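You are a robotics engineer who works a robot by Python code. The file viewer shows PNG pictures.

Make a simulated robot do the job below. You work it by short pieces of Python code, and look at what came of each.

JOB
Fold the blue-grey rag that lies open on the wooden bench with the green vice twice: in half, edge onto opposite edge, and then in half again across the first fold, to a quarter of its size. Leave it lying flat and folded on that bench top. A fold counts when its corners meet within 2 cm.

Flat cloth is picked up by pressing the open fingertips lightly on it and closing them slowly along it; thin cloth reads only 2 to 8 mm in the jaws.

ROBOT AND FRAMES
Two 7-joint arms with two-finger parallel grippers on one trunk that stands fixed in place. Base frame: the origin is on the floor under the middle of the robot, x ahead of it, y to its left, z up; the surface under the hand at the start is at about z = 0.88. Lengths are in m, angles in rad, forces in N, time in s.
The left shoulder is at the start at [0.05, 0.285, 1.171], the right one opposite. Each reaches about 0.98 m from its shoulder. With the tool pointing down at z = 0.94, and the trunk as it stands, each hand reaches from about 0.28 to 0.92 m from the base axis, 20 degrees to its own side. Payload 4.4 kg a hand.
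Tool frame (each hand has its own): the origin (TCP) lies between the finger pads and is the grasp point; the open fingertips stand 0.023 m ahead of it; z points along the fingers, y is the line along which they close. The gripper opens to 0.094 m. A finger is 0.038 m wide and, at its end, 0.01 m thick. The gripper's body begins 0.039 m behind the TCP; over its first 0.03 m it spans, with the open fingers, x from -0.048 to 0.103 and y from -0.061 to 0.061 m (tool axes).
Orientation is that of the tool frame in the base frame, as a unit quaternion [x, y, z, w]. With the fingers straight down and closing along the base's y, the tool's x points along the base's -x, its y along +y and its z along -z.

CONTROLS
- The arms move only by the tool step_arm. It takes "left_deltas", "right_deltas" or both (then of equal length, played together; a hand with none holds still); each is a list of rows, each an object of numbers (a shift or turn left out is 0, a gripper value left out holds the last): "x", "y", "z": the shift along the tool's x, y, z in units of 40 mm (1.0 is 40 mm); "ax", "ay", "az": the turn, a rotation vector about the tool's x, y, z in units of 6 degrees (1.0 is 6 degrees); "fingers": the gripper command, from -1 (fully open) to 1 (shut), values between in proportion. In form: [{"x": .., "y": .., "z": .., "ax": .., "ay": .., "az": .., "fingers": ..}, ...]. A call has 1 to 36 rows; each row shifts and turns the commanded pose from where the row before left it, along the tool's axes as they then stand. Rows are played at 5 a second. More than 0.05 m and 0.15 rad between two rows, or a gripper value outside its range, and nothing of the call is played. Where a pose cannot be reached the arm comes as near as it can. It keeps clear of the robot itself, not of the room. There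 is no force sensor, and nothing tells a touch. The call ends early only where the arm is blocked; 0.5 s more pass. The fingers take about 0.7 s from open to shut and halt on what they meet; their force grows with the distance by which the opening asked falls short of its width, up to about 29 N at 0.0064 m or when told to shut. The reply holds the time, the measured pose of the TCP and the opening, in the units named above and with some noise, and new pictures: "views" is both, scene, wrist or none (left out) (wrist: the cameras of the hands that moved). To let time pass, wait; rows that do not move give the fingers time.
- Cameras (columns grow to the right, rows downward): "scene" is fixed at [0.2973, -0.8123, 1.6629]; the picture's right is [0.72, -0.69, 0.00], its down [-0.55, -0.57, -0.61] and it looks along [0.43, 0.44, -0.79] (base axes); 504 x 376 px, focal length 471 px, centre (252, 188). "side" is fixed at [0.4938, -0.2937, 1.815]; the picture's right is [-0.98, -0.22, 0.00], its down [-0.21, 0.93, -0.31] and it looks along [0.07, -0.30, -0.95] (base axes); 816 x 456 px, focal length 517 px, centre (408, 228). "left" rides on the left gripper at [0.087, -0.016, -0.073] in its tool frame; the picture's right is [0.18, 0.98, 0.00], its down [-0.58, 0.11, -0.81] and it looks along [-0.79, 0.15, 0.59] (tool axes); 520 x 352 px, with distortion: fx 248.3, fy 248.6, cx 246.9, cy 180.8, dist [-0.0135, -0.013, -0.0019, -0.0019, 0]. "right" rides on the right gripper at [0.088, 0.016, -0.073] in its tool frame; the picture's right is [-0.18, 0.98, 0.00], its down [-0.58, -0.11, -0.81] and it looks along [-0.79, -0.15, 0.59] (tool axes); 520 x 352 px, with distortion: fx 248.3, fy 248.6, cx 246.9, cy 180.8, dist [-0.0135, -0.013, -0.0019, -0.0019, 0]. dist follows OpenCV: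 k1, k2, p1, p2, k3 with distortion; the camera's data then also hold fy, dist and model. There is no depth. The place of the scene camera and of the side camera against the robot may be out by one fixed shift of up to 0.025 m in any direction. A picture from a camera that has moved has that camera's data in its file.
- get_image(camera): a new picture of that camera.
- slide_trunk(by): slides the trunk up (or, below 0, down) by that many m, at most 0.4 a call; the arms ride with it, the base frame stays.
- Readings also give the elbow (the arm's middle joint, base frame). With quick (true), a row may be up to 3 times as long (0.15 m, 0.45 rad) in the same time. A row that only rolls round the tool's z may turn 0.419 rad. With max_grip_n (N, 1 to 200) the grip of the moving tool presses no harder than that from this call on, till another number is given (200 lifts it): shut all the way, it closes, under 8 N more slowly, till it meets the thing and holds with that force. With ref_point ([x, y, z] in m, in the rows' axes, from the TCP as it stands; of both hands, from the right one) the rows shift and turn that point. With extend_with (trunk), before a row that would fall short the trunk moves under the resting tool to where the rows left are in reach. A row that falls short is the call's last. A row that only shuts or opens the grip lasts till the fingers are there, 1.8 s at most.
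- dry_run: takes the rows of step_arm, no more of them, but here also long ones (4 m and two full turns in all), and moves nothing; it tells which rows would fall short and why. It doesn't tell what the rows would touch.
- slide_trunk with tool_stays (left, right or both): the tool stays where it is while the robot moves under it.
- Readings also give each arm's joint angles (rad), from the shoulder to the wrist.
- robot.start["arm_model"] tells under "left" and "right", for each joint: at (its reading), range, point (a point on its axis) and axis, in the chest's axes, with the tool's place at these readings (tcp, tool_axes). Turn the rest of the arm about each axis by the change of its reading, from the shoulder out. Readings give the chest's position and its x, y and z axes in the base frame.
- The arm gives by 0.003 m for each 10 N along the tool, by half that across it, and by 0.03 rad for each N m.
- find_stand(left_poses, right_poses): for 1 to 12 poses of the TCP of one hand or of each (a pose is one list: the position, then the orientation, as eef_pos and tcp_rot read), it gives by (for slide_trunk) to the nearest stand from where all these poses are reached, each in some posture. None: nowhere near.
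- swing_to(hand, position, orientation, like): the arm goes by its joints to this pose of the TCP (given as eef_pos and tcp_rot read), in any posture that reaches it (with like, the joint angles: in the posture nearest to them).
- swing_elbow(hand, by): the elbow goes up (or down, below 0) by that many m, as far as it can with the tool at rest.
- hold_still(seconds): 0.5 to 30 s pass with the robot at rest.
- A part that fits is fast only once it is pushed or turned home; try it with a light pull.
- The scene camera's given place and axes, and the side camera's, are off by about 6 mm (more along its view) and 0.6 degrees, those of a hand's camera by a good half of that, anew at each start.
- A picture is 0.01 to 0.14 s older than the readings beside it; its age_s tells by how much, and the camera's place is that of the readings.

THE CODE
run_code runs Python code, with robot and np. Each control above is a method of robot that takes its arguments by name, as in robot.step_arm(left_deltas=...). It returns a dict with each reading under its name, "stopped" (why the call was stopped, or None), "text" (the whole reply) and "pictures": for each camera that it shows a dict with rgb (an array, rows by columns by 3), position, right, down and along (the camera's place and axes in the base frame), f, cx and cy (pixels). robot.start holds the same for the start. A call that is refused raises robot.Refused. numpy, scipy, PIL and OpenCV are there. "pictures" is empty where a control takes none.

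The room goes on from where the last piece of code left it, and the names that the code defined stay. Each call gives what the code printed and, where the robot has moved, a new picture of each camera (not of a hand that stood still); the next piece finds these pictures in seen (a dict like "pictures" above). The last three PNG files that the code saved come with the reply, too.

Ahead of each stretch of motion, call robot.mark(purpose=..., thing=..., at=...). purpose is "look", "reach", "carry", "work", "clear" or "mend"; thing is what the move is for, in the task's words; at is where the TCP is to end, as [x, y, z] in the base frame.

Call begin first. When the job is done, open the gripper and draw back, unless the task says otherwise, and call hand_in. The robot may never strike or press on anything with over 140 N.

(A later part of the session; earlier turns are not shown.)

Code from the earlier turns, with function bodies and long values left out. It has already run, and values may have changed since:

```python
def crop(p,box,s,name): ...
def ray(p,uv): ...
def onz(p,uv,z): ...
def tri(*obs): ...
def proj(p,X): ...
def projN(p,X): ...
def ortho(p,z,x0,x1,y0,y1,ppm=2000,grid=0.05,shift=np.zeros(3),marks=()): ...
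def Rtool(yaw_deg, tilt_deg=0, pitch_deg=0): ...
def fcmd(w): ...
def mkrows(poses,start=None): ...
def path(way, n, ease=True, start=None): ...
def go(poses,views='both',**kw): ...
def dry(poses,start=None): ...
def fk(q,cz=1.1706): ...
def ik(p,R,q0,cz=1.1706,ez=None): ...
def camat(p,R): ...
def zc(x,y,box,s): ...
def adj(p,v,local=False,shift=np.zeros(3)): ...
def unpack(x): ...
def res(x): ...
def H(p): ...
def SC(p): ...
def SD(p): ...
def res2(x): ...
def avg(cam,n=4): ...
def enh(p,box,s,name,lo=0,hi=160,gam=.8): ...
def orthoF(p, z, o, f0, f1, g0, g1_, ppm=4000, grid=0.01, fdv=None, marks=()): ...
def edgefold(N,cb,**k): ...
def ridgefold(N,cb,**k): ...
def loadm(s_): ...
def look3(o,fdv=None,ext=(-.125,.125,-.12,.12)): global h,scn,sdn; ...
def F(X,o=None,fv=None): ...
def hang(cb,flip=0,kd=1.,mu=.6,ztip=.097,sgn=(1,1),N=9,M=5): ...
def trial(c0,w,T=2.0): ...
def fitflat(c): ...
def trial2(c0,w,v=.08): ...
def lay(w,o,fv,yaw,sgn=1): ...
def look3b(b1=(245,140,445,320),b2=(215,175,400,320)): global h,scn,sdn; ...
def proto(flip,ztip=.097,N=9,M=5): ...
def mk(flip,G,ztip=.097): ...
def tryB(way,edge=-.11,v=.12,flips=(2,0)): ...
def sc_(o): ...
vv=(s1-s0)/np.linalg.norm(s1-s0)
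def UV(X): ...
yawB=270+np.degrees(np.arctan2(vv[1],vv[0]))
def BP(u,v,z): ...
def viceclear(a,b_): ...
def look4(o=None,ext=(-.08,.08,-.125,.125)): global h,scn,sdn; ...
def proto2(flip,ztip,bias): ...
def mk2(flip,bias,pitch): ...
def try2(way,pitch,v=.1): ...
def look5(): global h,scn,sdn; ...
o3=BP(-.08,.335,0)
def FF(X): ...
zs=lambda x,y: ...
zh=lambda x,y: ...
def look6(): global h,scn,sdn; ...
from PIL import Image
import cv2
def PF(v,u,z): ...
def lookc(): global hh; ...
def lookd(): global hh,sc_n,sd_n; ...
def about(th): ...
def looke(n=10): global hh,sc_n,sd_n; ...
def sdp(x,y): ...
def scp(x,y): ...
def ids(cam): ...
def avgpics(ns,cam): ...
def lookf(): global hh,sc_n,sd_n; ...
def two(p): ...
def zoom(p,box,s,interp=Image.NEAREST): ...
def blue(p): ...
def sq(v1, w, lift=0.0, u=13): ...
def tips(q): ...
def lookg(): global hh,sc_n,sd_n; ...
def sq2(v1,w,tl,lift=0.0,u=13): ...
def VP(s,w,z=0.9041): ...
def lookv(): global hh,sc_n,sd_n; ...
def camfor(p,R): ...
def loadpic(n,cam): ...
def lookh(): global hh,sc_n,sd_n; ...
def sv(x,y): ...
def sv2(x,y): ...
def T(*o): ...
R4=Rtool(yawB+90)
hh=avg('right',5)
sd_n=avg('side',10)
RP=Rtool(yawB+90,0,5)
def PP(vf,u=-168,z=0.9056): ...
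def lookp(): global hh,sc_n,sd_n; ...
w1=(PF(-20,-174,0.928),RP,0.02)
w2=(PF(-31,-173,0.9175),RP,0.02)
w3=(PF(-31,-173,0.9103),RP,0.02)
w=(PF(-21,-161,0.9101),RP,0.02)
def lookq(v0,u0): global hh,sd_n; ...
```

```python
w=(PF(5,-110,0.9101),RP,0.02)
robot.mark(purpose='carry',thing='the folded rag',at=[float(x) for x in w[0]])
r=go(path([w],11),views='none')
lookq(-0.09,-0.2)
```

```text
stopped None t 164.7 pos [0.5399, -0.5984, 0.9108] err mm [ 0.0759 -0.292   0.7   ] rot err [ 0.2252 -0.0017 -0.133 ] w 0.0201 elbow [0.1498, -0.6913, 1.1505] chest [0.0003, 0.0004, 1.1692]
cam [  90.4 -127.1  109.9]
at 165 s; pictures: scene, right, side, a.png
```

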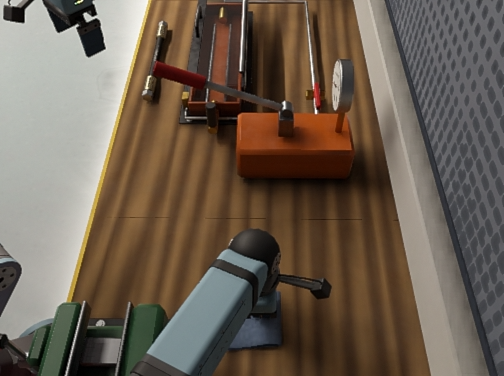

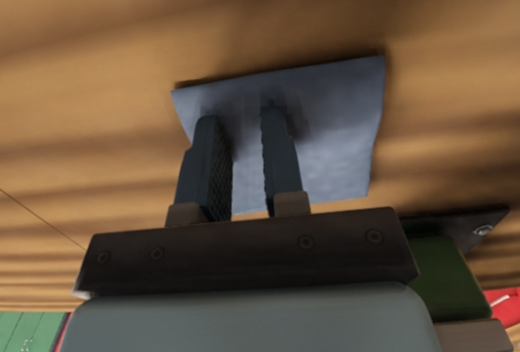

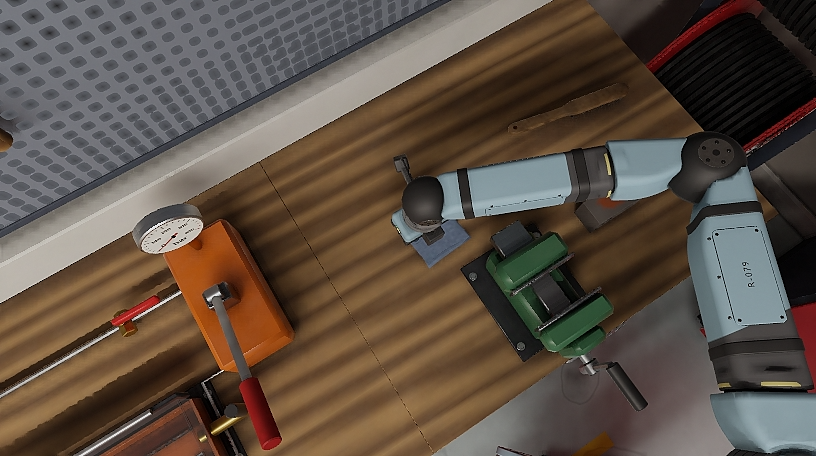

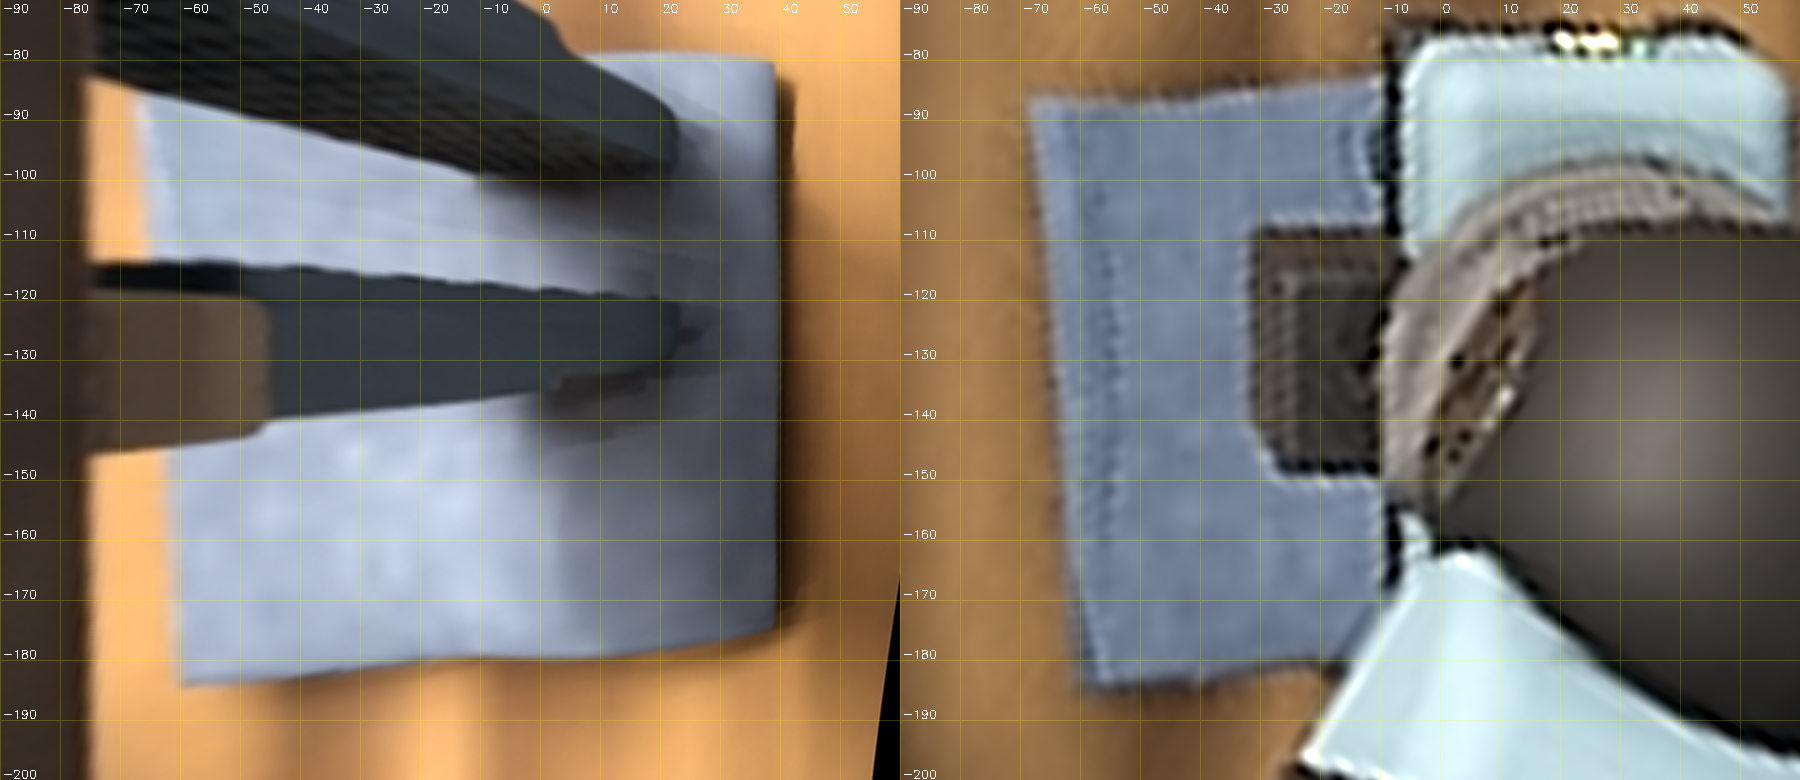

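```python
w1=(PF(5,-110,0.928),RP,0.02); w2=(PF(-25,-92,1.0),R4,0.055); w3=(PF(-220,-10,1.085),Rtool(yawB+60),0.094)
ps=path([w1,w2,w3],16)
print(dry(ps))
print([round(p[2]*1000) for p in ps]); print([np.round(FF(p[0])).tolist() for p in ps])
```

```text
every row is in reach
None
[20, 25, 33, 43, 53, 58, 63, 67, 71, 76, 80, 84, 87, 90, 92, 94]
[[5.0, -110.0, 43.0], [4.0, -110.0, 59.0], [-1.0, -106.0, 78.0], [-11.0, -100.0, 99.0], [-23.0, -93.0, 118.0], [-36.0, -86.0, 132.0], [-52.0, -78.0, 146.0], [-69.0, -70.0, 159.0], [-89.0, -62.0, 172.0], [-110.0, -53.0, 182.0], [-131.0, -44.0, 191.0], [-153.0, -36.0, 197.0], [-174.0, -28.0, 201.0], [-192.0, -20.0, 204.0], [-208.0, -14.0, 205.0], [-220.0, -10.0, 205.0]]
at 165 s; pictures: scene, side
```

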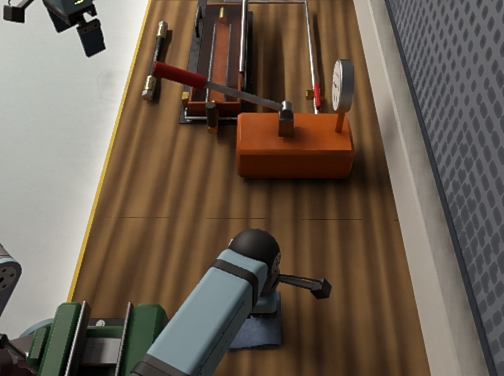

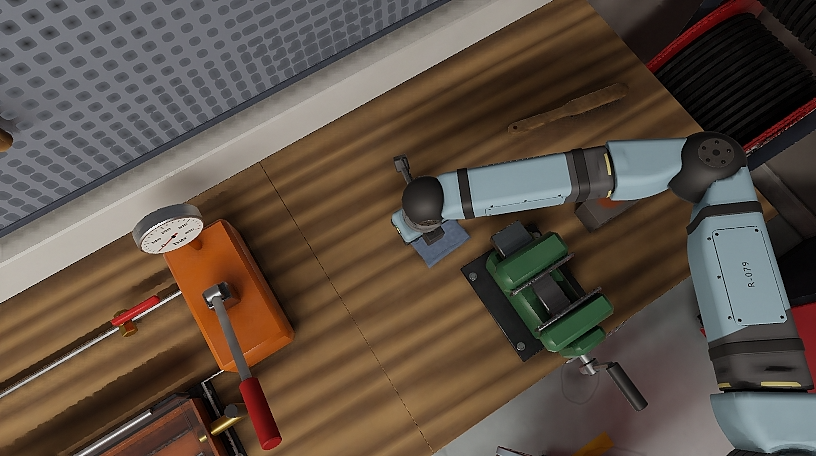

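```python
ws=[0.02,0.02,0.03,0.042,0.055,0.068,0.081,0.094]+[0.094]*8
ps=[(p[0],p[1],w) for p,w in zip(ps,ws)]
robot.mark(purpose='clear',thing='the folded rag',at=[float(x) for x in w3[0]])
r=go(ps,views='none')
sd_f=avg('side',24); sc_f=avg('scene',24)
t=[np.array(orthoF(c,0.884,o3,-0.09,0.06,-0.2,-0.06,6000,0.01,fdv=vv)) for c in (SD(sd_f),SC(sc_f))]
Image.fromarray(np.hstack(t)).save('a.png')
```

```text
stopped None t 168.4 pos [0.4529, -0.3672, 1.0847] err mm [ 0.6014  0.7683 -0.3   ] rot err [ 0.0699  0.0907 -0.0778] w 0.0936 elbow [0.2034, -0.6754, 1.1847] chest [0.0001, -0.0004, 1.1653]
at 168 s; pictures: scene, right, side, a.png
```

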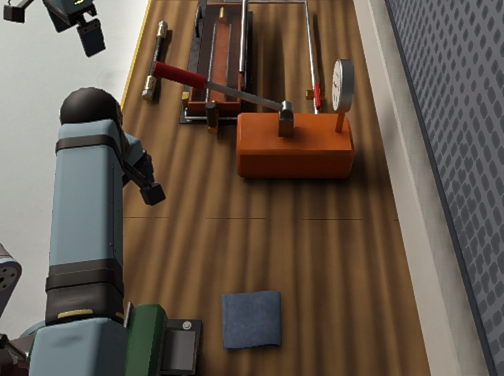

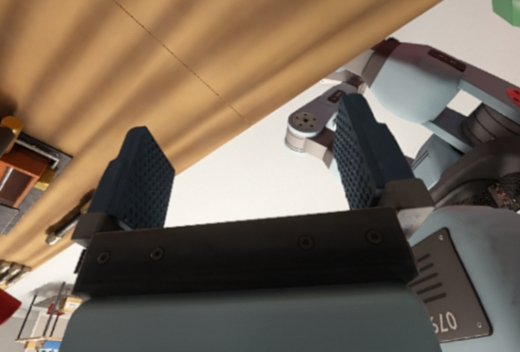

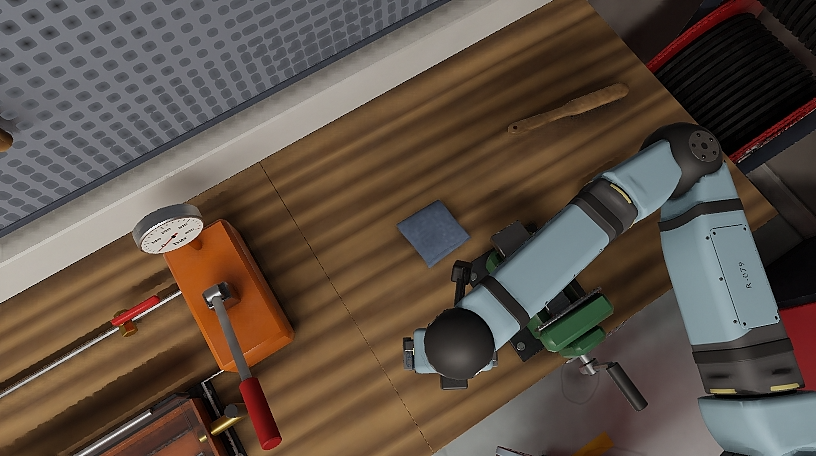

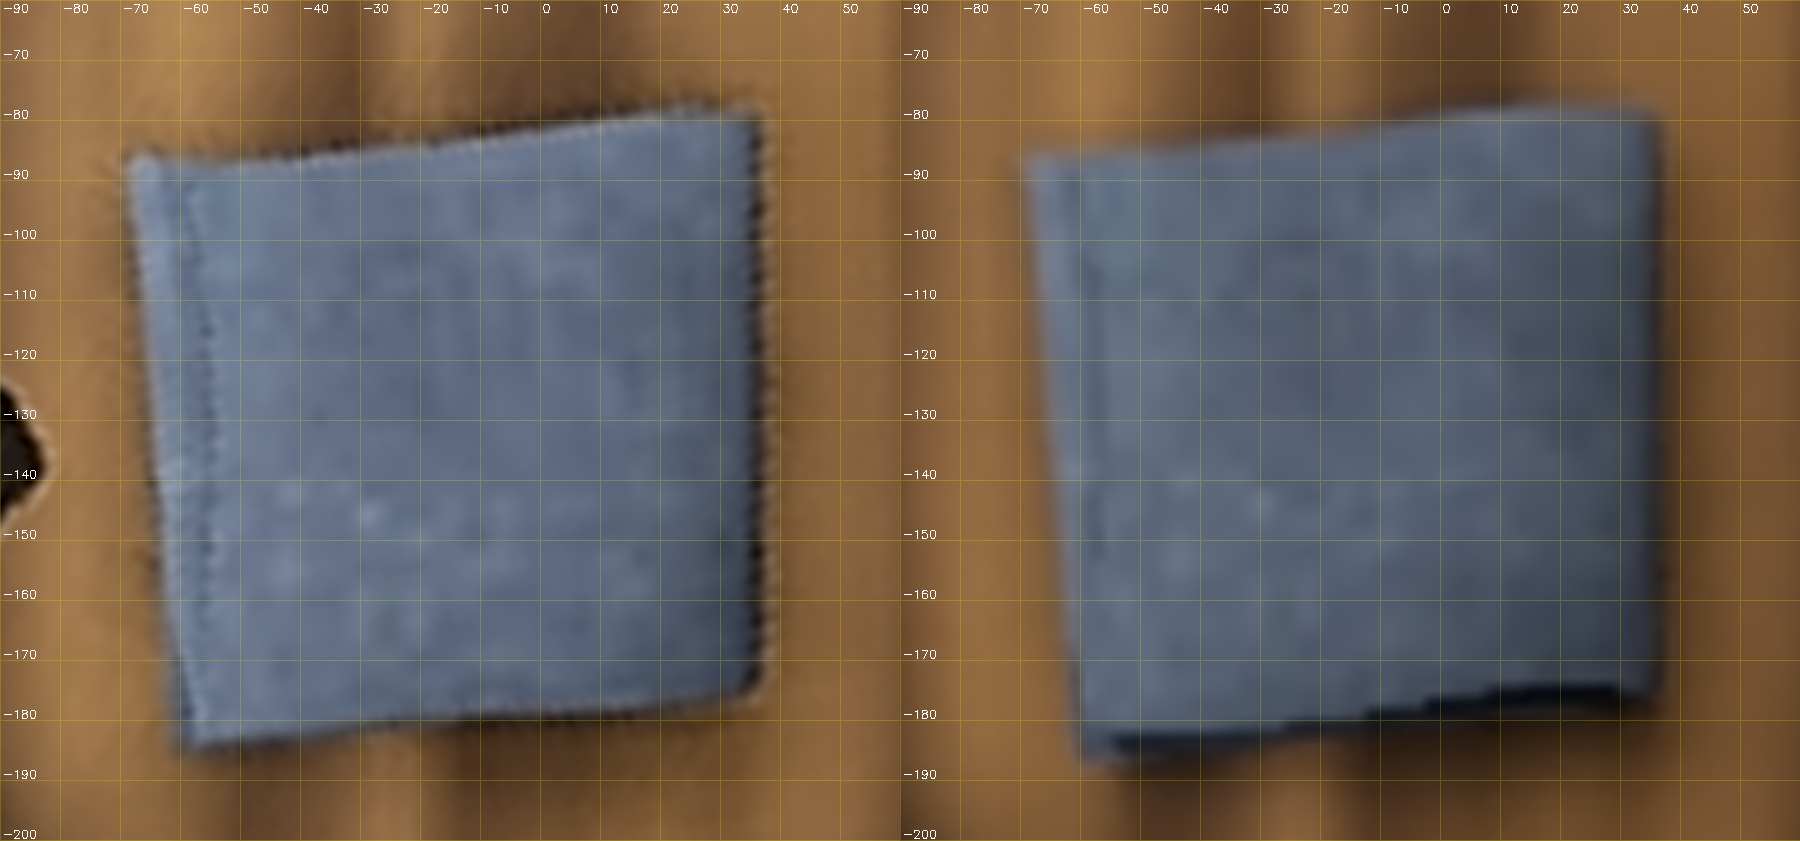

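```python
def stretch(im):
    g=im.astype(float); lo,hi=np.percentile(g,2),np.percentile(g,99.5)
    return np.clip((g-lo)/(hi-lo)*255,0,255).astype(np.uint8)
t=[np.array(orthoF(c,0.884,o3,-0.085,-0.025,-0.125,-0.07,12000,0,fdv=vv)) for c in (SD(sd_f),SC(sc_f))]
Image.fromarray(np.hstack([stretch(x) for x in t])).save('a.png')
s0=robot.start['pictures']
d1=np.abs(cv2.GaussianBlur(s0['side']['rgb'].astype(np.float32),(0,0),1)-cv2.GaussianBlur(sd_f['rgb'].astype(np.float32),(0,0),1)).mean(2)
d2=np.abs(cv2.GaussianBlur(s0['scene']['rgb'].astype(np.float32),(0,0),1)-cv2.GaussianBlur(sc_f['rgb'].astype(np.float32),(0,0),1)).mean(2)
top=np.hstack([s0['side']['rgb'],np.repeat(np.clip(d1*5,0,255).astype(np.uint8)[...,None],3,2)])
bot=np.hstack([s0['scene']['rgb'],np.repeat(np.clip(d2*5,0,255).astype(np.uint8)[...,None],3,2)])
bot=np.pad(bot,((0,0),(0,top.shape[1]-bot.shape[1]),(0,0)))
Image.fromarray(np.vstack([top,bot])).save('b.png')
# height map of the top layer from the two fixed cameras (texture match)
zs=np.arange(0.880,0.905,0.001); res={}
def hp(c,z,v,u):
    g=np.array(orthoF(c,z,o3,v-0.016,v+0.016,u-0.022,u+0.022,2000,0,fdv=vv)).mean(2)
    g=cv2.GaussianBlur(g,(0,0),2.5)-cv2.GaussianBlur(g,(0,0),9); g=g[4:-4,4:-4]; g=g-g.mean(); return g/np.linalg.norm(g)
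A_,B_=SD(sd_f),SC(sc_f)
for u in (-0.112,-0.132,-0.152):
    row=[]
    for v in (-0.036,-0.015,0.012):
        s=[float((hp(A_,z,v,u)*hp(B_,z,v,u)).sum()) for z in zs]; i=int(np.argmax(s)); row.append((round((zs[i]-0.88)*1000),round(s[i],2)))
    print(u,row)
```

```text
-0.112 [(7, 0.92), (7, 0.91), (10, 0.82)]
-0.132 [(7, 0.95), (8, 0.87), (12, 0.75)]
-0.152 [(7, 0.96), (9, 0.87), (13, 0.8)]
at 168 s; pictures: a.png, b.png
```

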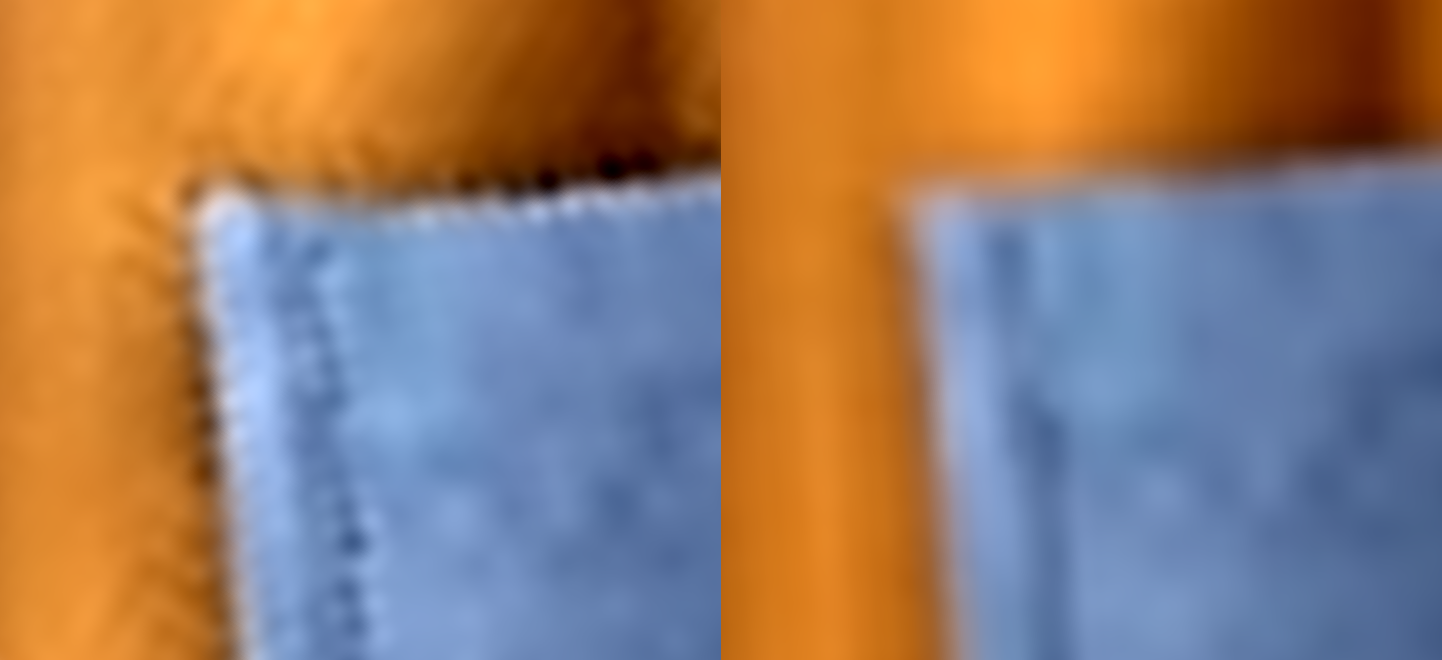

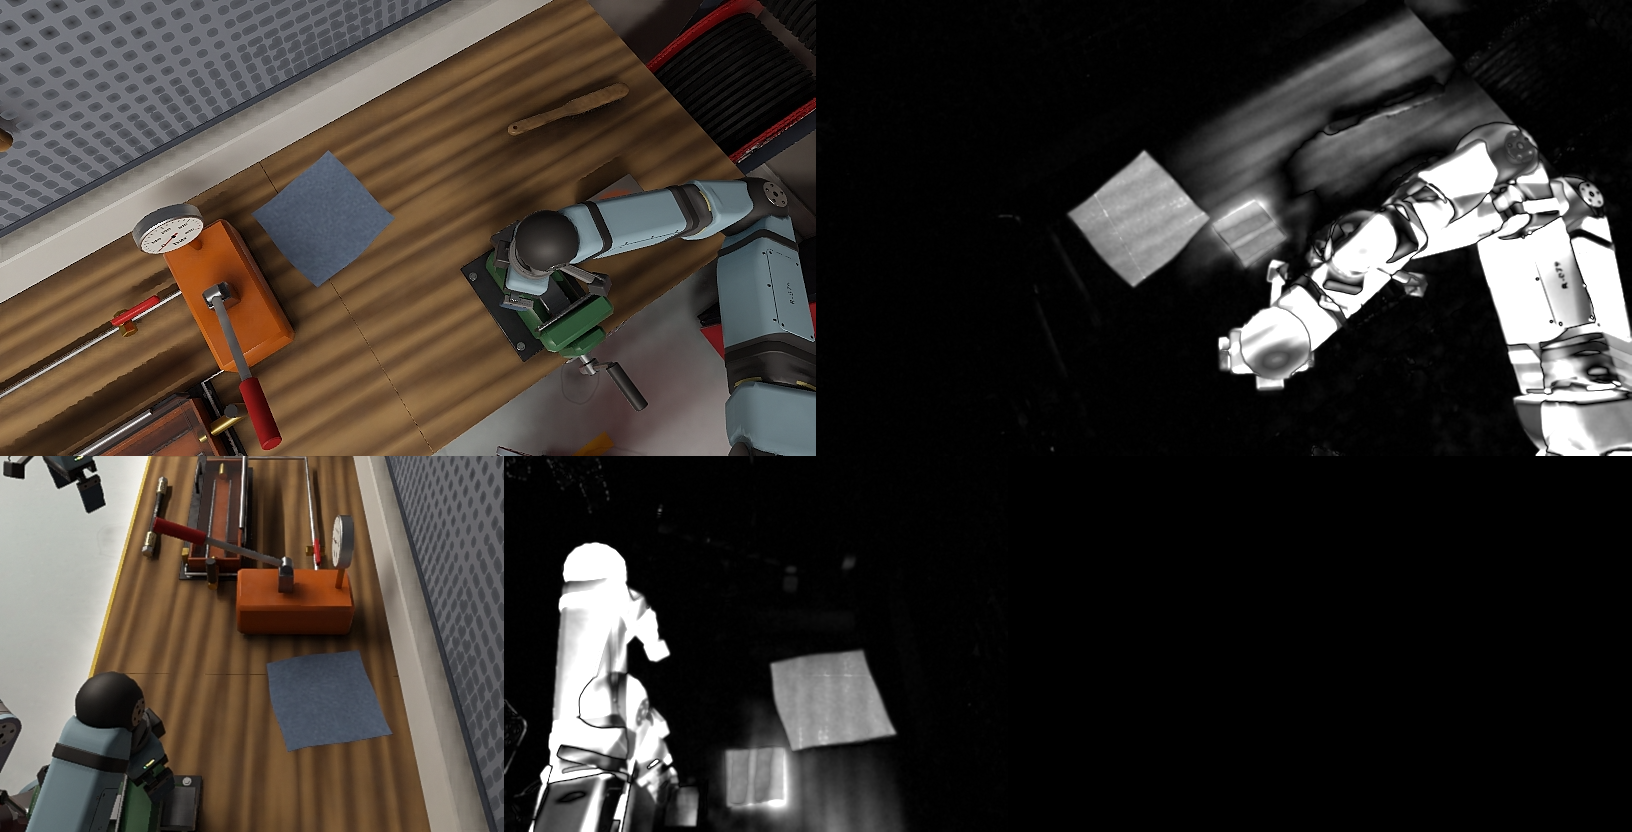

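Request:
hand_in()

```text
Handed in.
```

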